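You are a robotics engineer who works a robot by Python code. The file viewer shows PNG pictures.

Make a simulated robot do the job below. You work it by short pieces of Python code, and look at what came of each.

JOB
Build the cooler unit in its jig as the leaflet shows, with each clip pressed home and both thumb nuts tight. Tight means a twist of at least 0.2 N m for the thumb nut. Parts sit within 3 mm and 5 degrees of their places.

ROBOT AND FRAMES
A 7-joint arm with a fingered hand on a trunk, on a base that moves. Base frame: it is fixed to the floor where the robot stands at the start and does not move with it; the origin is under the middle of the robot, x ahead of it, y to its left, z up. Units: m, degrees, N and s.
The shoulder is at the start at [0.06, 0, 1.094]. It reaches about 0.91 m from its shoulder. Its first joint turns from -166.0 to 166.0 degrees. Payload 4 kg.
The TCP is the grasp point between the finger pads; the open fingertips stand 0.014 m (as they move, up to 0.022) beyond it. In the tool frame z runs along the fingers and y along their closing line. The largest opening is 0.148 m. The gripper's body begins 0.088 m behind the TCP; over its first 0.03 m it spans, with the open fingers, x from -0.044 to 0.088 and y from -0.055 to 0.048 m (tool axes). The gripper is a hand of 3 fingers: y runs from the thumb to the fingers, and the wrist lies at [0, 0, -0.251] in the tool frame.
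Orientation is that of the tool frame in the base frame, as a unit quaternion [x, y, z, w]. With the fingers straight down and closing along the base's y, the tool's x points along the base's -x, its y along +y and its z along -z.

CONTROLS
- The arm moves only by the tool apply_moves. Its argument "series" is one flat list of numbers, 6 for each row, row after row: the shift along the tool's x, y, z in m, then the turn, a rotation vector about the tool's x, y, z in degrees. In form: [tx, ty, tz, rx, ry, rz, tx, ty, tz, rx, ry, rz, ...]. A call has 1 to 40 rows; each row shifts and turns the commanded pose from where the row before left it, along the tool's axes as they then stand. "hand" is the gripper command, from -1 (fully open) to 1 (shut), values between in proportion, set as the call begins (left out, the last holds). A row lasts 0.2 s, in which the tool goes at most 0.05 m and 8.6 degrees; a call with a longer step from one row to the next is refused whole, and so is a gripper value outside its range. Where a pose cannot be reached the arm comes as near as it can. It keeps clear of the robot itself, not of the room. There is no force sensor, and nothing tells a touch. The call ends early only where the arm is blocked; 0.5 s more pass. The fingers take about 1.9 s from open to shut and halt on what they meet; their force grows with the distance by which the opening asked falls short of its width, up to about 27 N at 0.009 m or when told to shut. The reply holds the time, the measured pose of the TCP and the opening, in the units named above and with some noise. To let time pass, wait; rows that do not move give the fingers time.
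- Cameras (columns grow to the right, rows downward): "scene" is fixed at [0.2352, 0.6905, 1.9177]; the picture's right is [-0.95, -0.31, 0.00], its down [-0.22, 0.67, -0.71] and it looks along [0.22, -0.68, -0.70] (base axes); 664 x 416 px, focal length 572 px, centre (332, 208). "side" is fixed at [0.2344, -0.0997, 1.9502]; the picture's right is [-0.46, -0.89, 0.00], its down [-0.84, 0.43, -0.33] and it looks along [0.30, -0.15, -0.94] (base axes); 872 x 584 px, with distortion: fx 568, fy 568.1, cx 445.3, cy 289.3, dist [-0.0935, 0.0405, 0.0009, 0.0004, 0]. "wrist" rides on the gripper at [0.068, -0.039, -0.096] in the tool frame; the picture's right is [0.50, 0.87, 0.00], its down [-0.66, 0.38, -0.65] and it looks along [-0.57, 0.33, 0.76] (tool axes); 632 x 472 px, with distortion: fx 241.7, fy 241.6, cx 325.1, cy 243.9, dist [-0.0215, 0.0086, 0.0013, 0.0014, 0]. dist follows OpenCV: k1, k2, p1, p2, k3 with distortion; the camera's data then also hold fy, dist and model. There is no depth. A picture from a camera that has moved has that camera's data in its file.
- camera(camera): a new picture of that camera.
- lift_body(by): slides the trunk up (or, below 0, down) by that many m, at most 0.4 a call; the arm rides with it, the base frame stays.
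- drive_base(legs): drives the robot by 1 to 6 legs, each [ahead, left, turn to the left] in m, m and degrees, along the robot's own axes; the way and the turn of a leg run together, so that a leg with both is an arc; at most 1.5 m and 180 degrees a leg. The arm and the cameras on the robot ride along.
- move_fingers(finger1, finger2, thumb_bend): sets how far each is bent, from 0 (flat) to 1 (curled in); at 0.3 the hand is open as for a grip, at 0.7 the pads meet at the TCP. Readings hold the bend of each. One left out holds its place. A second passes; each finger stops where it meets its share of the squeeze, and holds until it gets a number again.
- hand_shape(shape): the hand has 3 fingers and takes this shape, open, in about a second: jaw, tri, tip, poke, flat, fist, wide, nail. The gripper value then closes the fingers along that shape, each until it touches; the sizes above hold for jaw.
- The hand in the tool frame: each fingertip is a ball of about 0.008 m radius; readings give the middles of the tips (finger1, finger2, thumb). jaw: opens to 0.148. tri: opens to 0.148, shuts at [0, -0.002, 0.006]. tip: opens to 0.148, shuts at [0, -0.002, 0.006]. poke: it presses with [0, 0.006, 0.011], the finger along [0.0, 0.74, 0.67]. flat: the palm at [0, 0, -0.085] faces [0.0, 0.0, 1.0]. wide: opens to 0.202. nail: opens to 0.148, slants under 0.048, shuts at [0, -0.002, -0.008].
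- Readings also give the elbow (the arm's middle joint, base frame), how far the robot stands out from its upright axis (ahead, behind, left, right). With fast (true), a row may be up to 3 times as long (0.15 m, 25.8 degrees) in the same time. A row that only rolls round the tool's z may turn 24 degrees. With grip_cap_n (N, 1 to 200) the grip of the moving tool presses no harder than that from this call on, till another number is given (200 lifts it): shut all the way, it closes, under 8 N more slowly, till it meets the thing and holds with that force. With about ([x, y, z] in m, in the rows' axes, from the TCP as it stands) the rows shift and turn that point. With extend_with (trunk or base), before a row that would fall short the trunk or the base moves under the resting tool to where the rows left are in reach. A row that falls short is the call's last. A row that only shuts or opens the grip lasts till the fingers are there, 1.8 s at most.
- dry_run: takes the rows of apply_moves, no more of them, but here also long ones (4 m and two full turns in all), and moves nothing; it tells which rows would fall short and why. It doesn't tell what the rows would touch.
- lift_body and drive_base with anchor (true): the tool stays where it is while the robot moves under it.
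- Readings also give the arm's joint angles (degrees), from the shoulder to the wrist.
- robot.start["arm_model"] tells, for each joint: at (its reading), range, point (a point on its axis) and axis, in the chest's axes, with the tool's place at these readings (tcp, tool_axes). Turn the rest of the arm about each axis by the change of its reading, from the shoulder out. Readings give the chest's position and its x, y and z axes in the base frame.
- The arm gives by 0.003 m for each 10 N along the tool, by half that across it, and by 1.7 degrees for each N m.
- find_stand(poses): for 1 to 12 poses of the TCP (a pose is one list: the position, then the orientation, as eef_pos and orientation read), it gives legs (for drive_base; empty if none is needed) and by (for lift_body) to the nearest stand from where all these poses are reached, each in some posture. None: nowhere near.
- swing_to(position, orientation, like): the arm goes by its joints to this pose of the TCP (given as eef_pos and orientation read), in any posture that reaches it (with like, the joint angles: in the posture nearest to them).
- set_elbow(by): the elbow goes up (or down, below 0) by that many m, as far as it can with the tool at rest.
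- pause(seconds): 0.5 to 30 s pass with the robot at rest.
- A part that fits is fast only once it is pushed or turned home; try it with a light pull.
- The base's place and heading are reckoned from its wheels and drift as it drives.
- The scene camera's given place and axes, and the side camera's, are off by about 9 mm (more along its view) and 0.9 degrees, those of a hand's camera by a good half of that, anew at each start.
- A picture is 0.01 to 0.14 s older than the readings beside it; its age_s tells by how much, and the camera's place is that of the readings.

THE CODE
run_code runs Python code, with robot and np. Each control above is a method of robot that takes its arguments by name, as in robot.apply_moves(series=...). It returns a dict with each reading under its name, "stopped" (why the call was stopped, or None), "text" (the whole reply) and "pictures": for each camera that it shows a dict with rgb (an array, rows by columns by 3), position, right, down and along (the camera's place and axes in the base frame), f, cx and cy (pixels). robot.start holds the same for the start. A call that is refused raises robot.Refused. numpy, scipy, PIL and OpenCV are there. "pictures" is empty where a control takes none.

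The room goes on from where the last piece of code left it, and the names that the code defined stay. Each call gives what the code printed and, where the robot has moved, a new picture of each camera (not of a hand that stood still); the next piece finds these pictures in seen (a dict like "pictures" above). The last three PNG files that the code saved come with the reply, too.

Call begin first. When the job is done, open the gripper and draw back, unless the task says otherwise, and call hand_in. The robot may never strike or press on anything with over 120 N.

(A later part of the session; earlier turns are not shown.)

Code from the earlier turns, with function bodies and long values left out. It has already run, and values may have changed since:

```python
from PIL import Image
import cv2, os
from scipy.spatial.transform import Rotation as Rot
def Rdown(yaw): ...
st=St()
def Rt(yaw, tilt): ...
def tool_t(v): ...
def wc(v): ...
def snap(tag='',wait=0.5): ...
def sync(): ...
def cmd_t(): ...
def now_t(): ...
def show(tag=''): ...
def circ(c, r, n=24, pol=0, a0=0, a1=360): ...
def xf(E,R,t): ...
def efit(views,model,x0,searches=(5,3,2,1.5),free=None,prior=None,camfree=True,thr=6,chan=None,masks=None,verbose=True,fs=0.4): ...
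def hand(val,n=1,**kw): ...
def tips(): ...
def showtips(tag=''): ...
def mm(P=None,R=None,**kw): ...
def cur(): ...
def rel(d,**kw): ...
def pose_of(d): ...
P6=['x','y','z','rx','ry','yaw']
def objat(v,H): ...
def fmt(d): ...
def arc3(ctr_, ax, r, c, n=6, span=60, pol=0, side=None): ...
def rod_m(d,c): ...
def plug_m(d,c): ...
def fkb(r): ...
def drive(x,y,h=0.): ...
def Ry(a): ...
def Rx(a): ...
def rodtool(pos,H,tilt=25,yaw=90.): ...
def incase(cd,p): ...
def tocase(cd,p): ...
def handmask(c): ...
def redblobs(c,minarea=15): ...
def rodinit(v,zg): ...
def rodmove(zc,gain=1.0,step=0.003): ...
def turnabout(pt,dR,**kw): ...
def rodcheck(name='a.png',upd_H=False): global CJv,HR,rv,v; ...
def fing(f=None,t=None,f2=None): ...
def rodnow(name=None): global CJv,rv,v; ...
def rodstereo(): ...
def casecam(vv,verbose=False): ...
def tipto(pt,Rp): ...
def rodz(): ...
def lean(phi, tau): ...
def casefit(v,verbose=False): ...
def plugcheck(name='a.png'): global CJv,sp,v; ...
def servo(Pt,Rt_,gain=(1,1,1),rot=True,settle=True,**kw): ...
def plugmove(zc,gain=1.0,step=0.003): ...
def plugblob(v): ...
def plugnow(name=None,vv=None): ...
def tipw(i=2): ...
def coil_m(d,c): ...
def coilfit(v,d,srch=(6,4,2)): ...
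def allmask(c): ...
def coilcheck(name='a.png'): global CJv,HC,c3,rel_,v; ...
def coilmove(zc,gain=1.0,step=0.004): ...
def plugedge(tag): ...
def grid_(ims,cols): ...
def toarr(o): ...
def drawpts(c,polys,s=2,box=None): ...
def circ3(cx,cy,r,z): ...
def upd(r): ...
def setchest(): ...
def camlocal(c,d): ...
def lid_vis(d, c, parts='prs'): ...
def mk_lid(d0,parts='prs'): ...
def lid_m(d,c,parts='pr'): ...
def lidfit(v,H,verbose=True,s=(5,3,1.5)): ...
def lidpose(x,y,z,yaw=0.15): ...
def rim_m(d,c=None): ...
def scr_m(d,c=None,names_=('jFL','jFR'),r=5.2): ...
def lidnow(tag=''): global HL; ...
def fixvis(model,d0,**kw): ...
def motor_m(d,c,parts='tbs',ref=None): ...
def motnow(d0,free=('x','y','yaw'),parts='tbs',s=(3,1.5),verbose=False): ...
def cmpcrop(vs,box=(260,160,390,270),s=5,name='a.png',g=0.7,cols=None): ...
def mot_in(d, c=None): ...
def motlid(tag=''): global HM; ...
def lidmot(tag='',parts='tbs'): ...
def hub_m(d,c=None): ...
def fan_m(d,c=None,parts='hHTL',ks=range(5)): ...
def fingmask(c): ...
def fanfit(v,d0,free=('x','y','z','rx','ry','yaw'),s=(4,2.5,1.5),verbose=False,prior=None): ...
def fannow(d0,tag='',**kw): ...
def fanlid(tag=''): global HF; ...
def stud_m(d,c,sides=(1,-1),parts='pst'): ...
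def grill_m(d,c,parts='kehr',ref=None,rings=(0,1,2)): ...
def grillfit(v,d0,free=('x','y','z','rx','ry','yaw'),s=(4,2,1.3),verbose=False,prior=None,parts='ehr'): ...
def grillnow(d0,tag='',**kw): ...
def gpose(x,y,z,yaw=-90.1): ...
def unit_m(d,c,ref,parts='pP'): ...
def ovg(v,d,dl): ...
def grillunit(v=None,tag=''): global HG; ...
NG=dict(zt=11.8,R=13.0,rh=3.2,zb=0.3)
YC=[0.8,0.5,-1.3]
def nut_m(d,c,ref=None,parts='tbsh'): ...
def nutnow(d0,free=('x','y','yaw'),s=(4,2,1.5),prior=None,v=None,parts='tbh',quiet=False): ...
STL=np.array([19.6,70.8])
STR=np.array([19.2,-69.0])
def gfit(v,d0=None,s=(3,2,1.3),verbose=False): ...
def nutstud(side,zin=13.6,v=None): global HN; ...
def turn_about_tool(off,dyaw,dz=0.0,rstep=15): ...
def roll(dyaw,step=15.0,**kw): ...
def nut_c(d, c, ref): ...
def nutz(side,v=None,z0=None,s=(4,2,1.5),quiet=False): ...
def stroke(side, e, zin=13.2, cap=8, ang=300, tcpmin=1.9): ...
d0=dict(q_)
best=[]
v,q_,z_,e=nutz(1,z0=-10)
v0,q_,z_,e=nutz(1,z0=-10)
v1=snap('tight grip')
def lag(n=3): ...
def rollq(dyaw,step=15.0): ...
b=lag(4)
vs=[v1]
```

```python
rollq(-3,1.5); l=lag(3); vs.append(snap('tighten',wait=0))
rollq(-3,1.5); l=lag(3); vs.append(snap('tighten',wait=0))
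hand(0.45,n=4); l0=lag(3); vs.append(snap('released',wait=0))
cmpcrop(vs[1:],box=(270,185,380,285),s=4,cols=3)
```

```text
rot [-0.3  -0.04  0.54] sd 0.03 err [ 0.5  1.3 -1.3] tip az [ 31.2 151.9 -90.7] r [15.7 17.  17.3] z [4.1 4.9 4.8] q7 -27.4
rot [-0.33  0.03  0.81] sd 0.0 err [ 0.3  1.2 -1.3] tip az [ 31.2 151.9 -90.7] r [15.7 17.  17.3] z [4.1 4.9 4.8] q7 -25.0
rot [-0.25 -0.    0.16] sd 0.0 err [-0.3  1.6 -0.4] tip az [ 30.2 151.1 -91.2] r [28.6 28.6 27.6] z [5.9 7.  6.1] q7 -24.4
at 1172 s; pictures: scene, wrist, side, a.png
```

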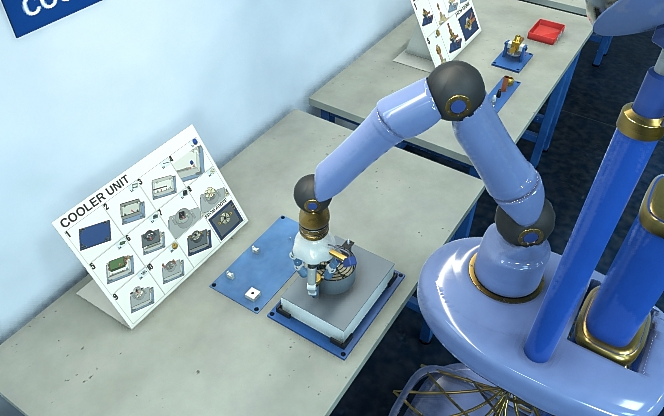

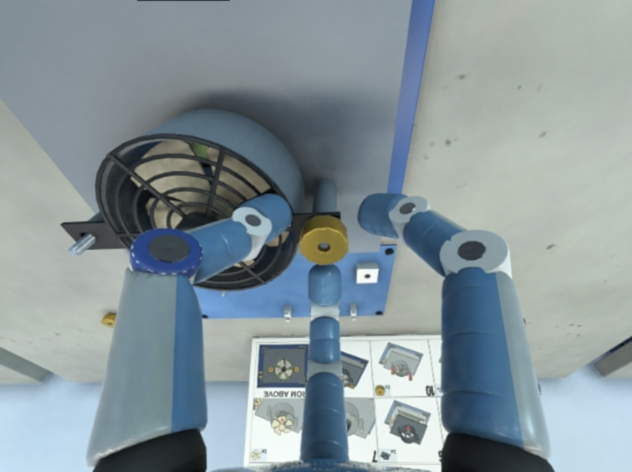

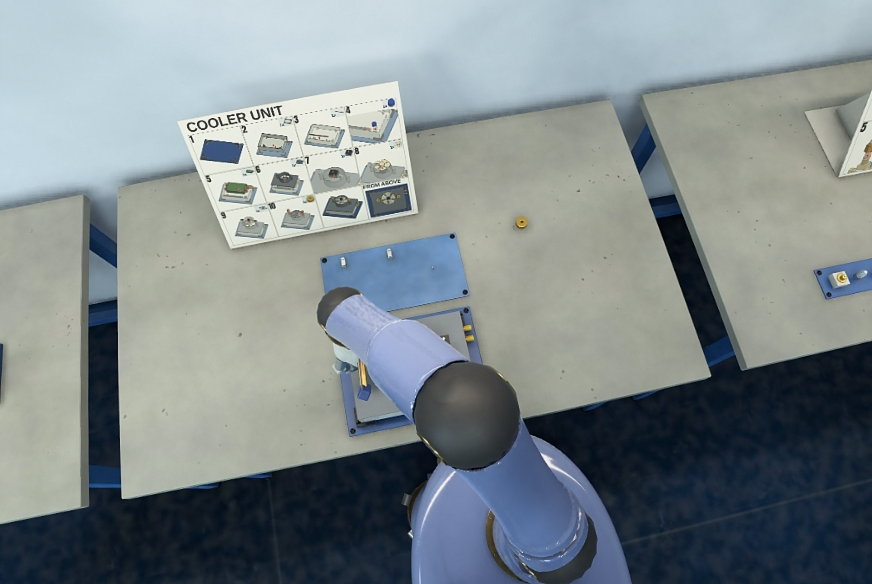

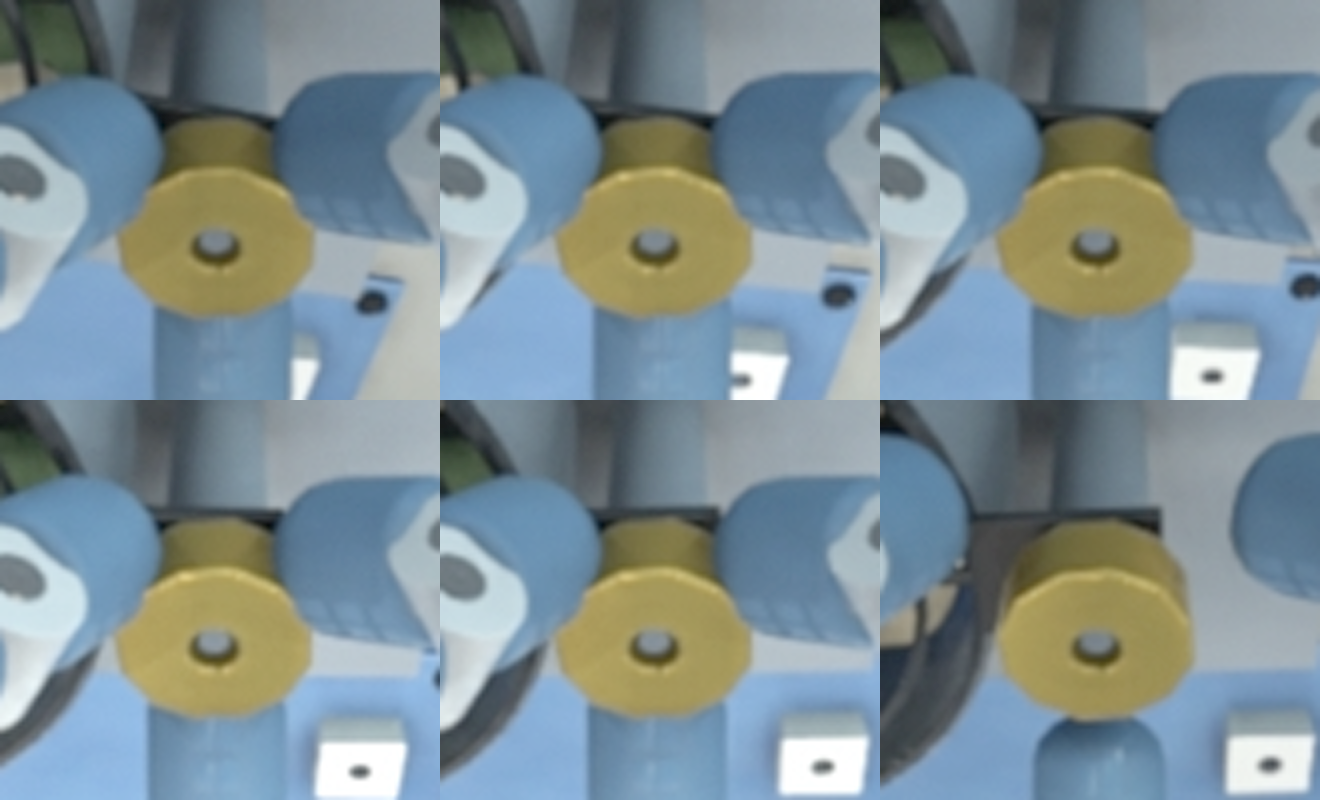

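```python
rel([0,0,20],step=0.005); rel([0,0,45])
p,R=cur(); print(p, np.degrees(np.arctan2(R[1,1],R[0,1]))-90)
mm([150,-120,200],Rdown(-33)); 
mm([274,-297,120],Rdown(-33)); show()
va=snap('nut2 high')
mm([274,-297,60],Rdown(-33)); show()
vb=snap('nut2 low')
cmpcrop([va,vb],box=(265,130,385,260),s=6)
```

```text
t 1173.0 pos [ 18.9  71.4 148.1] err [-0.1  1.8 -0.8] rot [-0.2  -0.06  0.07] w 0.0412 q [-32.1, 24.0, 0.4, 113.8, -0.6, 42.2, -24.3] chest 1.1412
 t 1173.9 pos [ 19.9  70.7 192.1] err [ 0.8  1.1 -1.8] rot [-0.28 -0.01  0.13] w 0.0413 q [-31.8, 19.4, 0.6, 111.4, -0.6, 49.3, -24.5] chest 1.1412
[ 19.0309  69.539  193.8986] -33.0
 t 1175.7 pos [ 149.1 -118.6  199.4] err [-0.9  1.4 -0.6] rot [-0.01  0.24  0.21] w 0.0413 q [-8.4, 28.8, -6.2, 95.0, 3.6, 56.6, -56.4] chest 1.1409
 t 1177.5 pos [ 273.7 -295.3  119.1] err [-0.3  1.7 -0.9] rot [-0.02  0.25  0.21] w 0.0413 q [11.1, 60.3, -5.4, 51.7, 5.0, 68.4, -73.0] chest 1.1409
 t 1177.5 pos [ 273.7 -295.3  119.1] err [-0.3  1.7 -0.9] rot [-0.02  0.25  0.21] w 0.0413 q [11.1, 60.3, -5.4, 51.7, 5.0, 68.4, -73.0] chest 1.1409
 t 1178.7 pos [ 274.8 -294.7   58.1] err [ 0.8  2.3 -1.9] rot [-0.08  0.22  0.16] w 0.0413 q [11.2, 65.6, -4.9, 52.3, 4.9, 62.4, -72.8] chest 1.1409
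 t 1178.7 pos [ 274.8 -294.7   58.1] err [ 0.8  2.3 -1.9] rot [-0.08  0.22  0.16] w 0.0413 q [11.2, 65.6, -4.9, 52.3, 4.9, 62.4, -72.8] chest 1.1409
at 1179 s; pictures: scene, wrist, side, a.png
```

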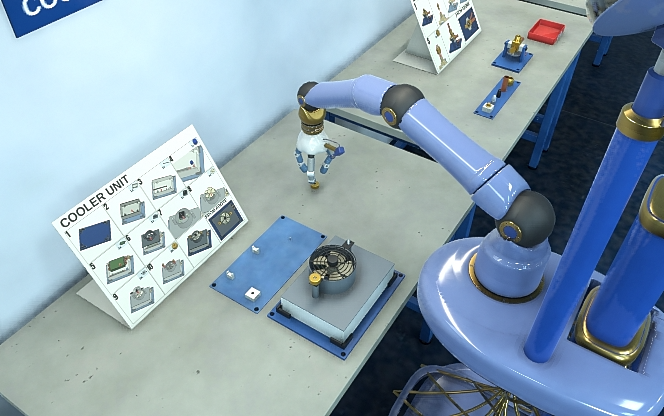

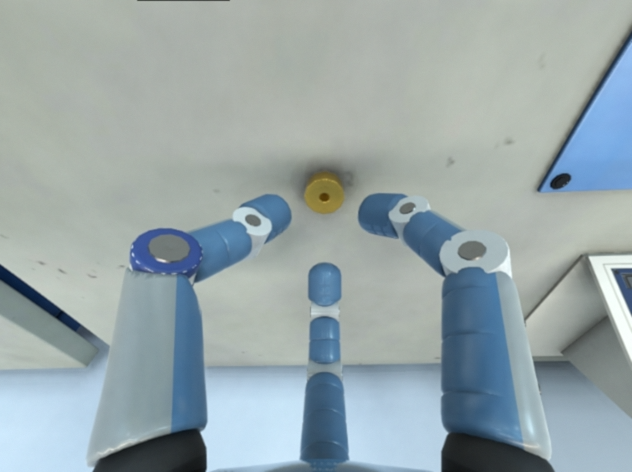

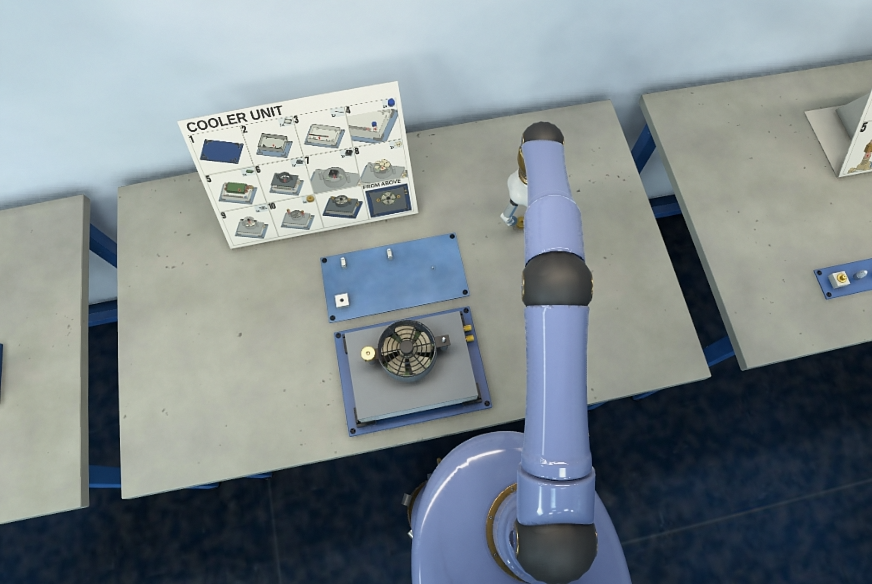

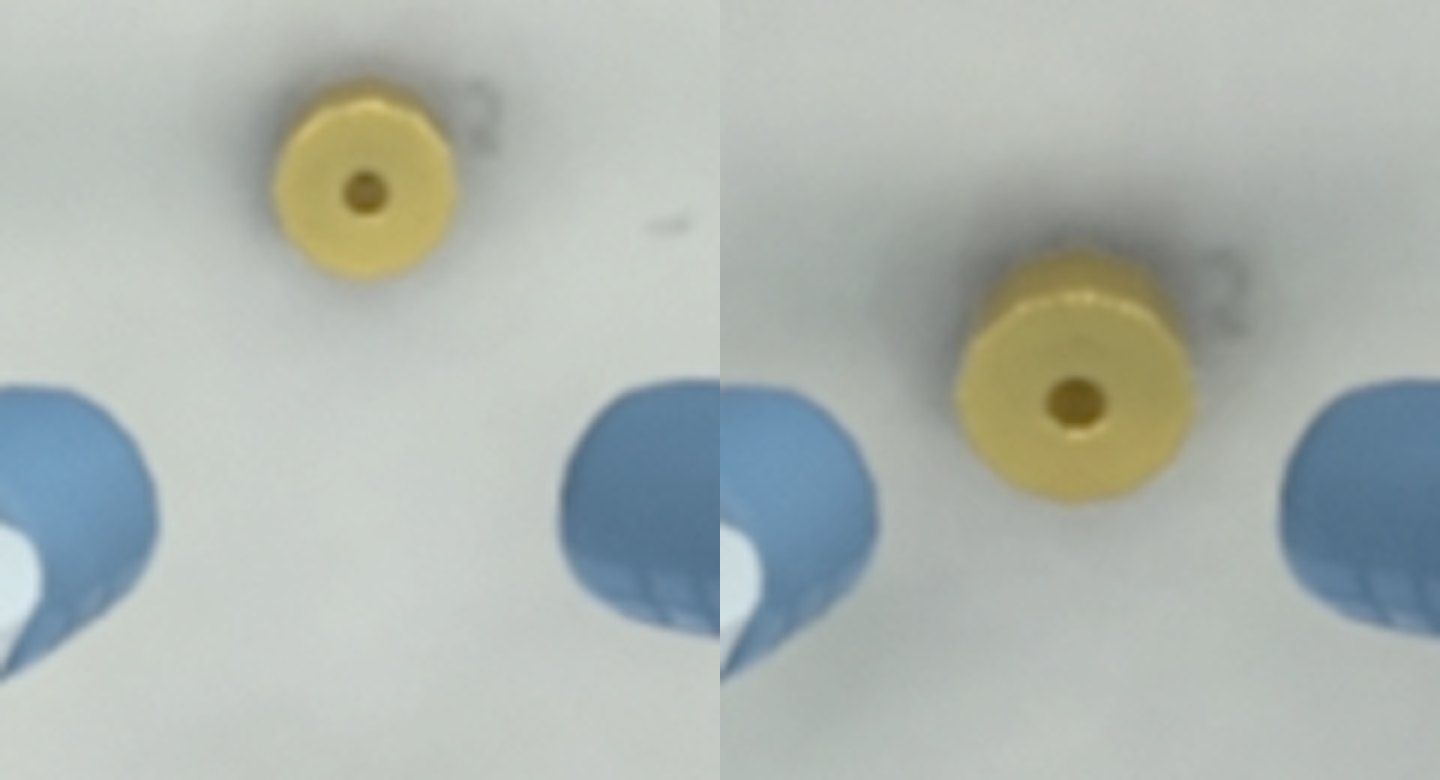

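```python
d0=dict(x=274.,y=-296.,z=2.5,rx=0.,ry=0.,yaw=-3.)
d=efit([va['id'],vb['id']],lambda d,c:nut_m(d,c,ref=d0,parts='tbh'),d0,searches=(6,4,2,1.5),free=['x','y','z','yaw'],chan=YC,camfree=False,verbose=False)
print(fmt(d)); N2b=dict(d)
mm([d['x'],d['y'],30],Rdown(-18),step=0.01); show()
v,d,H=nutnow(N2b,free=('x','y','yaw'))
cmpcrop([v],box=(255,160,395,290),s=6)
```

```text
{'x': 272.52, 'y': -295.52, 'z': 0.55, 'rx': 0.0, 'ry': 0.0, 'yaw': -2.72}
 t 1180.5 pos [ 272.5 -295.7   30.1] err [ 0.  -0.1  0.1] rot [-0.17  0.15 -0.06] w 0.0413 q [12.6, 67.9, -1.9, 52.7, 1.8, 59.5, -86.3] chest 1.1409
 t 1180.5 pos [ 272.5 -295.7   30.1] err [ 0.  -0.1  0.1] rot [-0.17  0.15 -0.06] w 0.0413 q [12.6, 67.9, -1.9, 52.7, 1.8, 59.5, -86.3] chest 1.1409
nut {'x': 273.44, 'y': -294.5, 'z': 0.55, 'rx': 0.0, 'ry': 0.0, 'yaw': -6.11} tcp [ 272.5 -294.5   29.4] inhand [-1.01  0.39 28.86]
at 1181 s; pictures: scene, wrist, side, a.png
```

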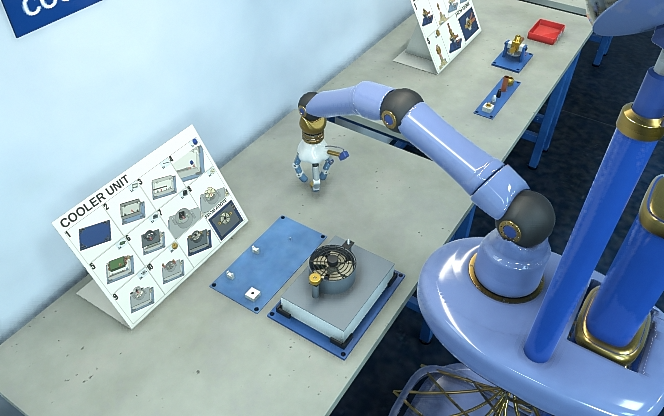

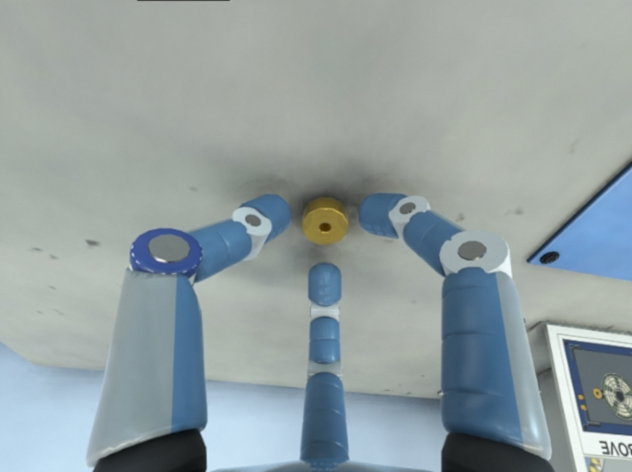

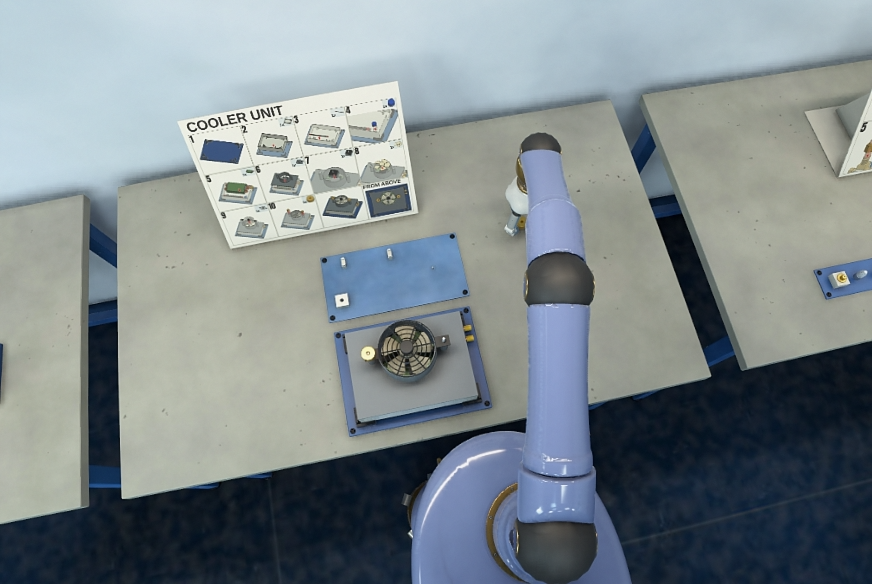

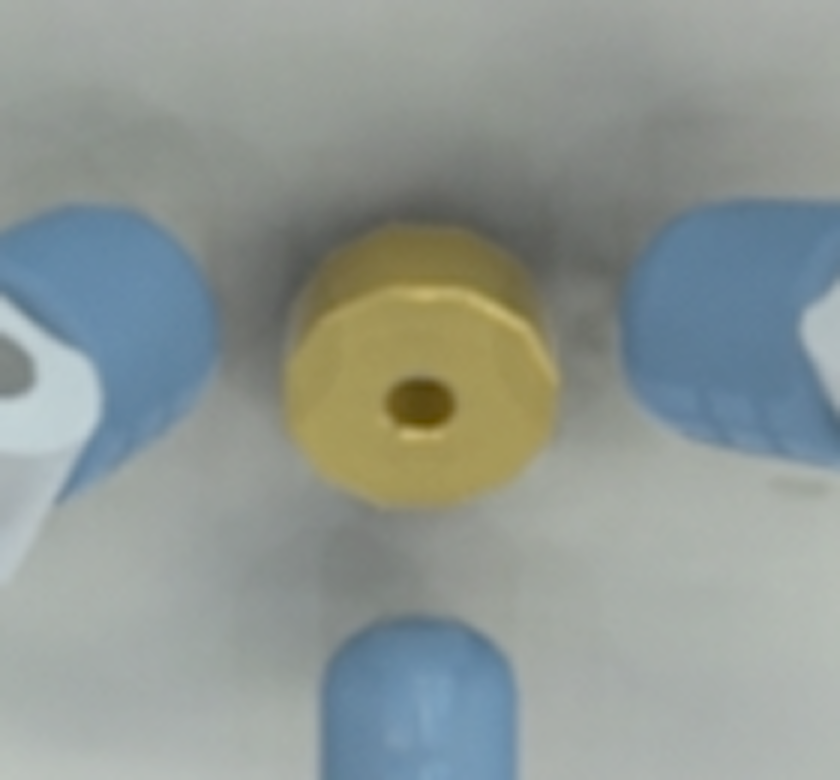

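```python
rel([0,0,60])
mm([235,-295,90],Rt(-30,38)); 
mm([235,-295,48],Rt(-30,38),step=0.01); show()
print([tipw(i) for i in range(3)])
vc=snap('nut2 side')
c=wc(vc); print(c['position']*1000)
Image.fromarray(vc['rgb']).save('b.png')
```

```text
 t 1181.8 pos [ 272.7 -293.8   91.6] err [0.2 1.7 1.6] rot [-0.15  0.15 -0.07] w 0.0413 q [12.5, 61.9, -1.7, 53.4, 1.5, 64.8, -86.0] chest 1.1408
 t 1183.6 pos [ 235.3 -292.7   89.6] err [ 0.3  2.3 -0.4] rot [-0.12  0.13 -0.12] w 0.0416 q [38.6, 43.8, 24.6, 110.1, 12.7, -6.6, -98.8] chest 1.1417
 t 1185.0 pos [ 235.7 -293.4   47.2] err [ 0.7  1.6 -0.8] rot [ 0.04  0.11 -0.09] w 0.0416 q [39.0, 50.4, 24.9, 108.6, 10.0, -11.0, -98.9] chest 1.1417
 t 1185.0 pos [ 235.7 -293.4   47.2] err [ 0.7  1.6 -0.8] rot [ 0.04  0.11 -0.09] w 0.0416 q [39.0, 50.4, 24.9, 108.6, 10.0, -11.0, -98.9] chest 1.1417
[array([ 228.2, -268.6,   33.8]), array([ 262.6, -294. ,   59.2]), array([ 229. , -317.6,   34.3])]
[ 112.94   -293.5932   70.8756]
at 1186 s; pictures: scene, wrist, side, b.png
```

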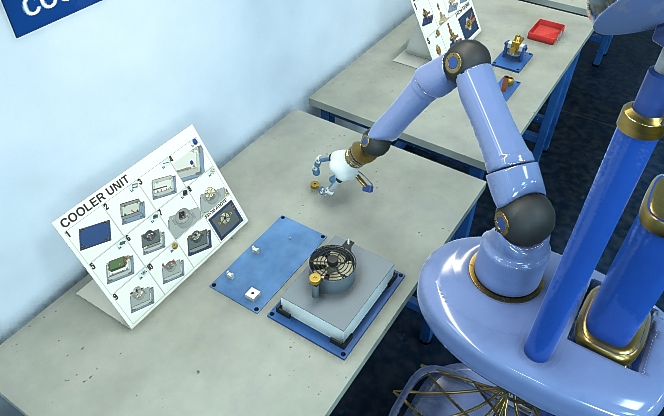

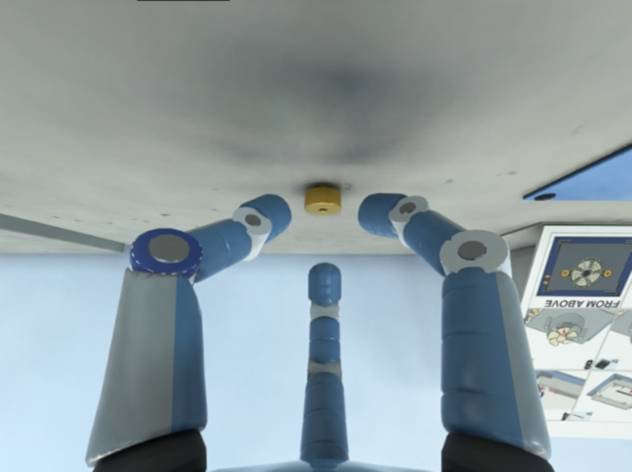

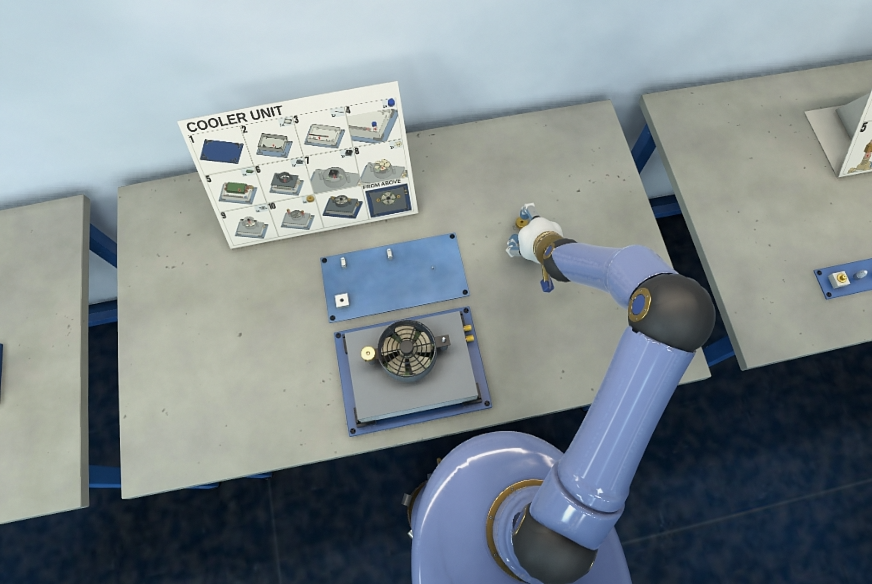

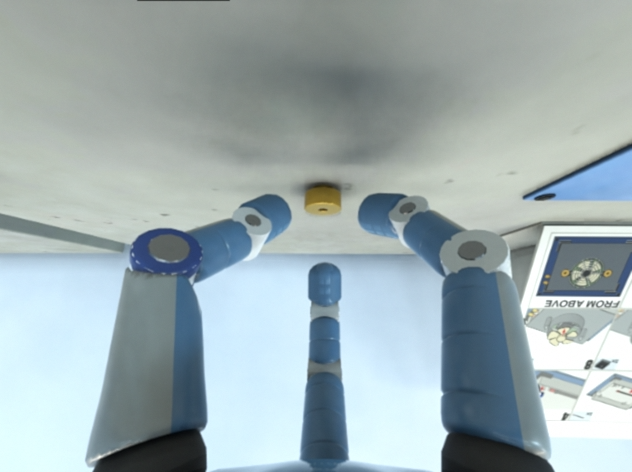

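```python
im=vc['rgb'][172:228,290:356][::-1,::-1]
im=cv2.resize(im,None,fx=14,fy=14,interpolation=cv2.INTER_CUBIC)
Image.fromarray((((im/255.)**0.7)*255).astype(np.uint8)).save('a.png')
d0=dict(N2b)
d=efit([va['id'],vb['id'],v['id'],vc['id']],lambda d,c:nut_m(d,c,ref=d0,parts='tbh'),d0,searches=(6,4,2,1.5),free=['x','y','z','yaw'],chan=YC,camfree=False,verbose=False); print(fmt(d))
mm([235,-295,95],Rt(-30,38))
mm([272.8,-295.3,95],Rdown(-18)); show()
mm([272.8,-295.3,28],Rdown(-18),step=0.012); show()
v,d,H=nutnow(N2b,free=('x','y','yaw'))
```

```text
{'x': 270.67, 'y': -295.32, 'z': 4.27, 'rx': 0.0, 'ry': 0.0, 'yaw': -6.43}
 t 1186.3 pos [ 235.5 -293.3   92.6] err [ 0.5  1.7 -2.4] rot [-0.02  0.21 -0.08] w 0.0416 q [38.3, 43.3, 24.2, 109.9, 11.2, -5.8, -97.0] chest 1.1417
 t 1188.4 pos [ 273.9 -292.6   94.1] err [ 1.1  2.7 -0.9] rot [-0.15 -0.02 -0.11] w 0.0416 q [10.9, 61.8, -5.1, 53.3, 4.8, 65.0, -87.4] chest 1.1419
 t 1188.4 pos [ 273.9 -292.6   94.1] err [ 1.1  2.7 -0.9] rot [-0.15 -0.02 -0.11] w 0.0416 q [10.9, 61.8, -5.1, 53.3, 4.8, 65.0, -87.4] chest 1.1419
 t 1189.9 pos [ 272.6 -293.7   28.3] err [-0.2  1.6  0.3] rot [-0.16 -0.07 -0.1 ] w 0.0416 q [11.3, 67.9, -4.5, 53.2, 4.7, 58.9, -87.5] chest 1.142
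 t 1189.9 pos [ 272.6 -293.7   28.3] err [-0.2  1.6  0.3] rot [-0.16 -0.07 -0.1 ] w 0.0416 q [11.3, 67.9, -4.5, 53.2, 4.7, 58.9, -87.5] chest 1.142
nut {'x': 272.57, 'y': -294.94, 'z': 0.55, 'rx': 0.0, 'ry': 0.0, 'yaw': -8.5} tcp [ 272.1 -293.9   28.5] inhand [-0.76 -0.81 27.95]
at 1190 s; pictures: scene, wrist, side, a.png
```

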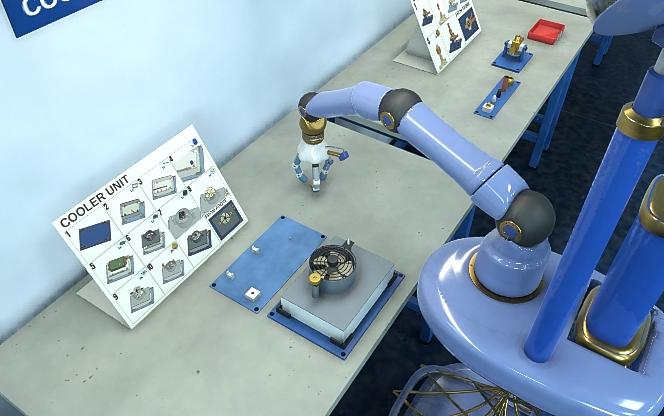

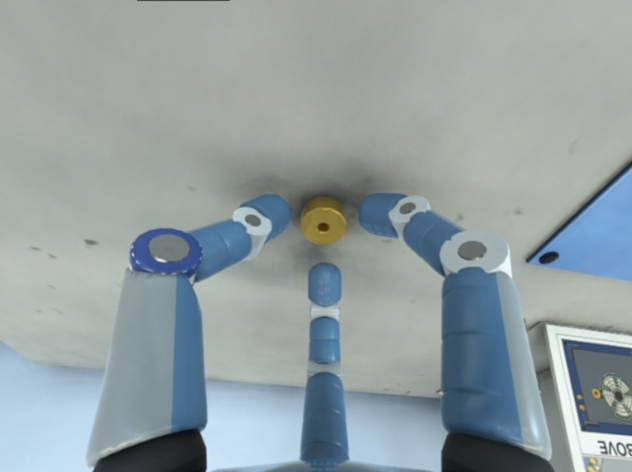

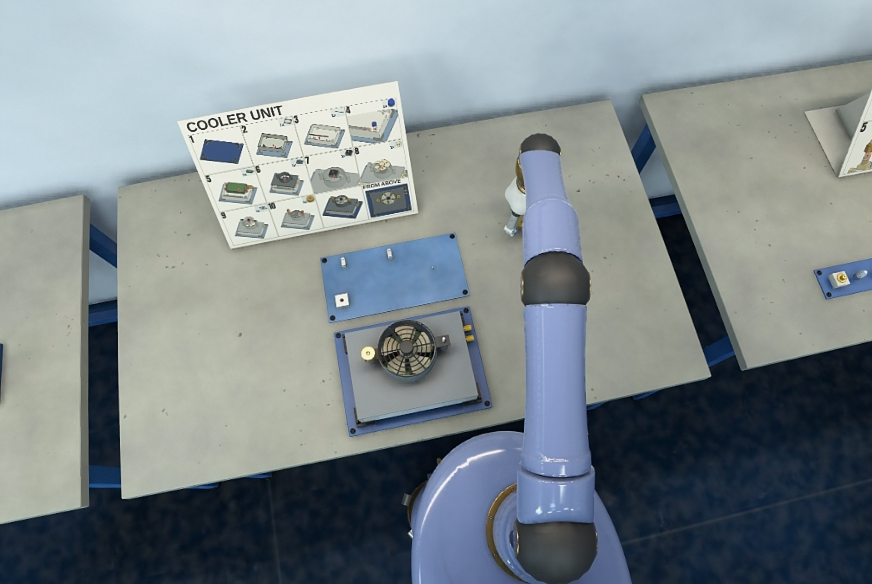

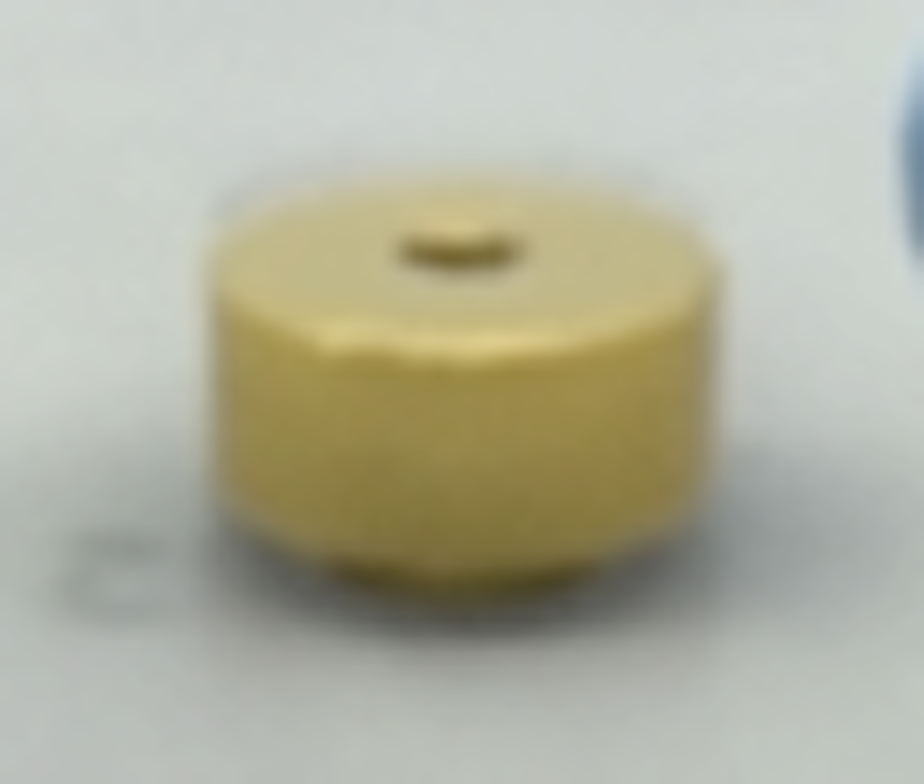

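```python
d0=dict(x=270.7,y=-295.3,z=4.0,rx=0.,ry=0.,yaw=-6.4,R=13.2,zt=10.5,rh=3.2)
d=efit([va['id'],vb['id'],v['id'],vc['id'],vc['id']-1],lambda d,c:nut_m(d,c,ref=d0,parts='tbh'),d0,searches=(4,2,1.5),free=['x','y','z','yaw','R','zt','rh'],chan=YC,camfree=False,verbose=False); print({k:round(float(x),2) for k,x in d.items()})
N2c=dict(d)
dd={k:N2c[k] for k in P6}; dd['z']=4.0
v,d,H=nutnow(dd,free=('x','y','yaw'),v=v)
p,R=tool_t(v); e=np.array([d['x'],d['y']])-p[:2]*1e3; print(e)
rel([e[0]*0.8,e[1]*0.8,-9],step=0.003); show()
v,d,H=nutnow(dd,free=('x','y','yaw'))
cmpcrop([v],box=(255,160,395,290),s=6)
```

```text
{'x': 270.62, 'y': -295.31, 'z': 4.18, 'rx': 0.0, 'ry': 0.0, 'yaw': -5.49, 'R': 12.83, 'zt': 10.89, 'rh': 3.06}
nut {'x': 269.99, 'y': -295.38, 'z': 4.0, 'rx': 0.0, 'ry': 0.0, 'yaw': 10.87} tcp [ 272.1 -293.9   28.5] inhand [ 1.55 -2.04 24.49]
[-2.0622 -1.5247]
 t 1191.5 pos [ 270.9 -295.2   17.8] err [-0.3  1.3 -1.2] rot [-0.14 -0.07 -0.15] w 0.0416 q [11.5, 68.7, -4.4, 53.5, 4.7, 57.8, -87.6] chest 1.1419
 t 1191.5 pos [ 270.9 -295.2   17.8] err [-0.3  1.3 -1.2] rot [-0.14 -0.07 -0.15] w 0.0416 q [11.5, 68.7, -4.4, 53.5, 4.7, 57.8, -87.6] chest 1.1419
nut {'x': 269.49, 'y': -295.69, 'z': 4.0, 'rx': 0.0, 'ry': 0.0, 'yaw': 10.88} tcp [ 270.3 -295.1   17.8] inhand [ 0.65 -0.77 13.84]
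at 1192 s; pictures: scene, wrist, side, a.png
```

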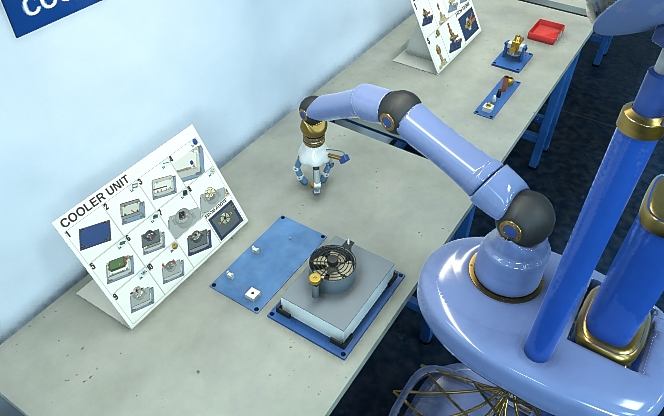

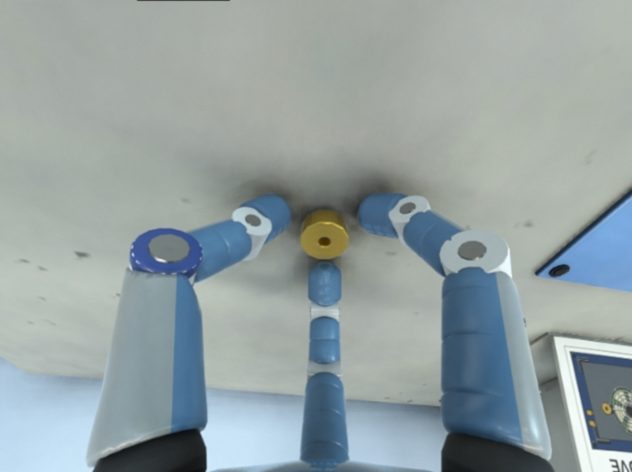

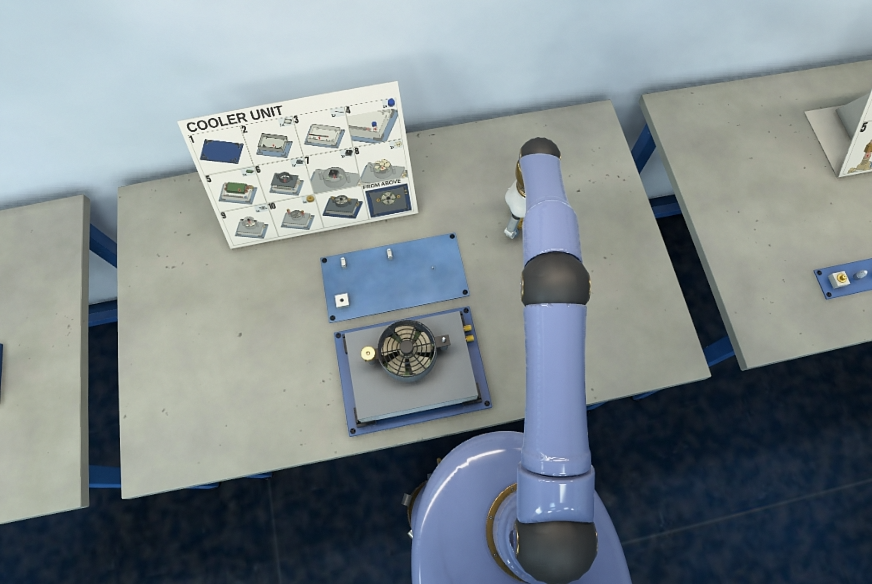

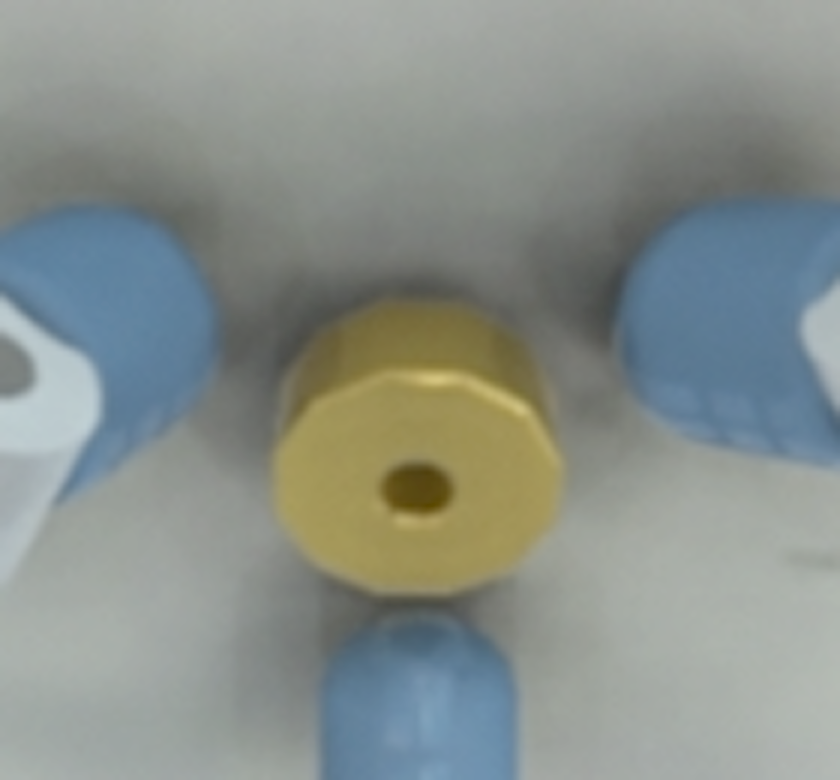

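```python
NG_old=dict(NG)
NG.update(R=12.9,zt=10.9,rh=3.06)
def nut_c(d,c,ref):
    C_=camlocal(c,ref)['position']*1000; a0=np.degrees(np.arctan2(-C_[1],-C_[0]))
    E=[circ([0,0,NG['zt']],12.62,n=18,pol=1,a0=a0-85,a1=a0+85),circ([0,0,0.3],12.62,n=8,pol=1,a0=a0+145,a1=a0+215),circ([0,0,NG['zt']-0.3],NG['rh'],n=14,pol=-1)]
    return xf(np.vstack(E[:2] if d.get('nohole') else E),*pose_of(d))
_=nutz(1,v=v0,z0=-10); _=nutz(1,v=vs[-1],z0=-10)
rel([-0.4,-0.3,-1.8],step=0.001); show()
dd['x']=269.5; dd['y']=-295.7; dd['yaw']=-5.5
v,d,H=nutnow(dd,free=('x','y','yaw'))
hand(1.0,n=2,grip_cap_n=7); showtips(); show()
vg,d,H=nutnow(d,free=('x','y','yaw')); HN=H
rel([0,0,8],step=0.004); rel([0,0,30],step=0.01); showtips()
vl=snap('nut2 lifted')
v_,d,H=nutnow(objat(vl,HN),v=vl,free=('x','y','rx','ry','yaw'),prior=dict(rx=3,ry=3))
cmpcrop([v,vg,vl],box=(270,185,380,285),s=4)
```

```text
nut z vs stud tip -9.55 side -0.61 inhand [-0.65 -0.73 10.87] tcp-stud [-0.28  0.3   1.32] grill [18.2, -0.7, 110.4, -90.2]
nut z vs stud tip -9.30 side -0.44 inhand [-0.6  -0.26 10.84] tcp-stud [-0.39  0.14  1.54] grill [18.4, 0.0, 111.0, -90.2]
 t 1192.8 pos [ 271.7 -294.5   16.3] err [ 0.9  2.3 -0.9] rot [-0.09 -0.12 -0.12] w 0.0416 q [11.5, 69.0, -4.3, 53.3, 4.7, 57.7, -87.6] chest 1.1419
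 t 1192.8 pos [ 271.7 -294.5   16.3] err [ 0.9  2.3 -0.9] rot [-0.09 -0.12 -0.12] w 0.0416 q [11.5, 69.0, -4.3, 53.3, 4.7, 57.7, -87.6] chest 1.1419
nut {'x': 270.36, 'y': -296.05, 'z': 4.0, 'rx': 0.0, 'ry': 0.0, 'yaw': -4.4} tcp [ 271.2 -295.5   16.1] inhand [ 0.66 -0.81 12.05]
 w 0.0216 r [18.5 18.4 17.4] tips [[16.1, 9.1, 5.6], [-15.8, 9.5, 6.3], [0.4, -17.4, 6.2]]
 t 1194.8 pos [ 271.6 -294.5   16.1] err [ 0.9  2.3 -1.1] rot [-0.09 -0.12 -0.11] w 0.0216 q [11.5, 69.0, -4.3, 53.3, 4.7, 57.7, -87.6] chest 1.1419
nut {'x': 271.09, 'y': -295.57, 'z': 4.0, 'rx': 0.0, 'ry': 0.0, 'yaw': -4.05} tcp [ 271.2 -295.5   16. ] inhand [ 0.1  -0.12 11.97]
 t 1196.2 pos [ 271.4 -294.6   24.7] err [ 0.6  2.2 -0.5] rot [-0.11 -0.07 -0.17] w 0.0215 q [11.5, 68.0, -4.3, 53.7, 4.6, 58.3, -87.5] chest 1.1419
 t 1197.3 pos [ 271.5 -295.    54.3] err [ 0.7  1.8 -0.9] rot [-0.16 -0.09 -0.17] w 0.0221 q [11.5, 65.0, -4.3, 54.3, 4.3, 60.7, -87.4] chest 1.1419
 w 0.0221 r [18.5 18.4 17.4] tips [[16.1, 9.1, 5.6], [-15.8, 9.5, 6.3], [0.4, -17.4, 6.2]]
nut {'x': 271.44, 'y': -295.1, 'z': 42.23, 'rx': -0.34, 'ry': -0.63, 'yaw': -4.64} tcp [ 271.4 -295.1   54.2] inhand [ 0.04  0.06 11.97]
at 1198 s; pictures: scene, wrist, side, a.png
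```

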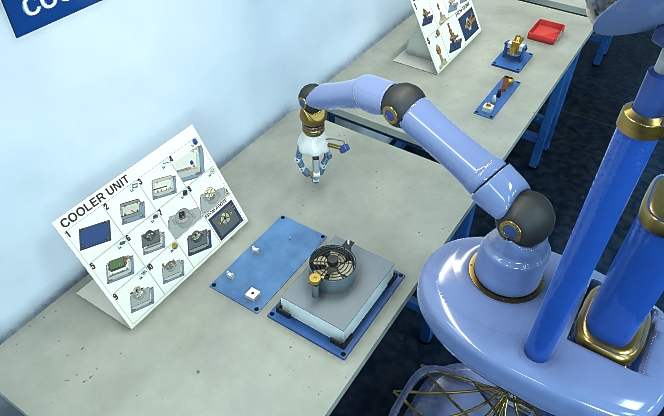

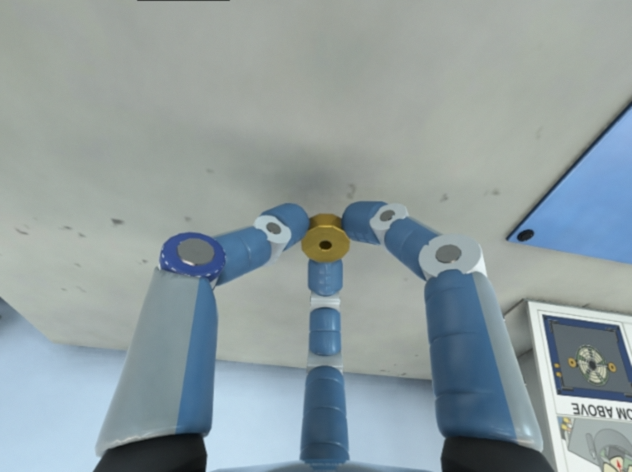

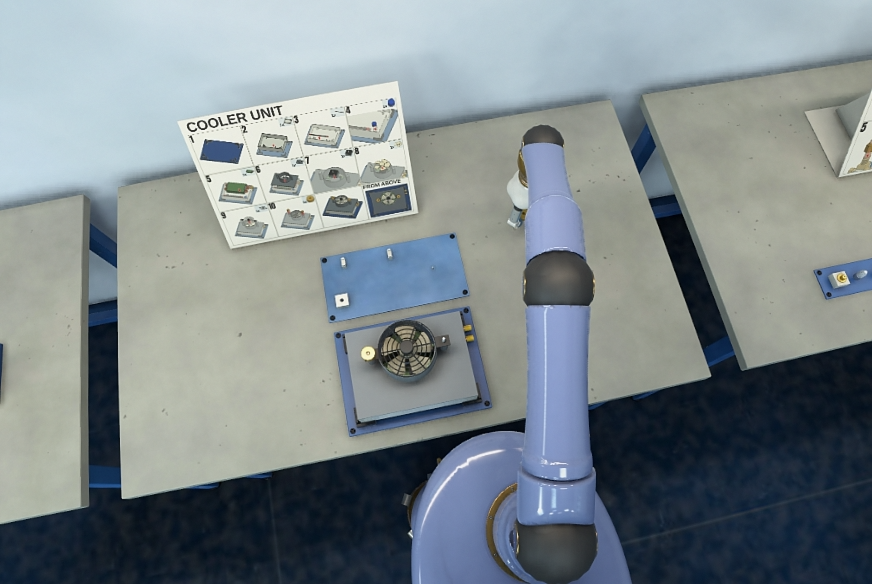

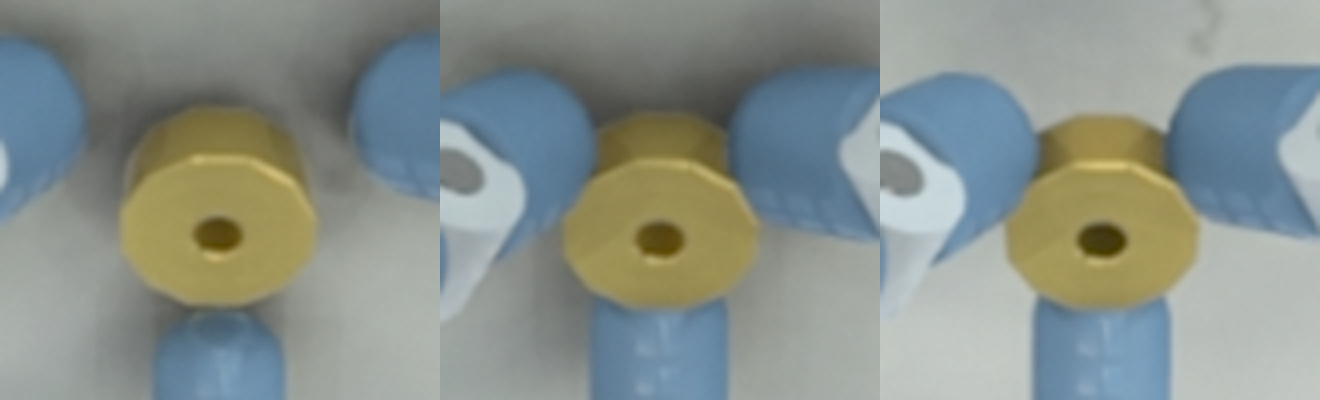

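```python
mm([271,-295,185],Rdown(-18)); 
mm([120,-160,190],Rdown(20)); 
mm([STR[0],STR[1],180],Rdown(66)); show()
mm([STR[0],STR[1],152],Rdown(66),step=0.008); show(); showtips()
v,d,dg,e=nutstud(-1,zin=12.0)
Image.fromarray(cv2.resize(v['rgb'][120:330,170:480],None,fx=4,fy=4,interpolation=cv2.INTER_CUBIC)).save('a.png')
```

```text
t 1199.0 pos [ 272.5 -294.3  184.9] err [ 1.5  0.7 -0.1] rot [-0.15 -0.13 -0.15] w 0.022 q [11.7, 55.7, -3.9, 48.8, 3.2, 75.4, -86.7] chest 1.1419
 t 1200.9 pos [ 118.4 -158.4  189.1] err [-1.6  1.6 -0.9] rot [ 0.02 -0.14  0.33] w 0.0221 q [4.1, 24.7, 3.8, 103.6, -2.0, 51.6, -109.9] chest 1.1412
 t 1203.0 pos [ 18.9 -67.2 178.4] err [-0.3  1.8 -1.6] rot [-0.03  0.25  0.21] w 0.0222 q [1.9, 13.9, 16.8, 123.4, -5.7, 43.6, -137.8] chest 1.1412
 t 1203.0 pos [ 18.9 -67.2 178.4] err [-0.3  1.8 -1.6] rot [-0.03  0.25  0.21] w 0.0222 q [1.9, 13.9, 16.8, 123.4, -5.7, 43.6, -137.8] chest 1.1412
 t 1204.3 pos [ 17.9 -67.4 150.3] err [-1.3  1.6 -1.7] rot [-0.34  0.15  0.14] w 0.0218 q [0.8, 17.4, 16.0, 125.0, -8.0, 38.7, -135.5] chest 1.1412
 t 1204.3 pos [ 17.9 -67.4 150.3] err [-1.3  1.6 -1.7] rot [-0.34  0.15  0.14] w 0.0218 q [0.8, 17.4, 16.0, 125.0, -8.0, 38.7, -135.5] chest 1.1412
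 w 0.0218 r [18.5 18.6 18.1] tips [[16.1, 9.1, 5.6], [-16.0, 9.4, 5.8], [-0.2, -18.1, 5.5]]
nut-stud [-0.5   1.85 12.14] tilt -0.0 0.3 yaw 80.3 inhand [-0.18  0.17 12.  ] stud [ 18.19 -68.66 125.94]
at 1205 s; pictures: scene, wrist, side, a.png
```

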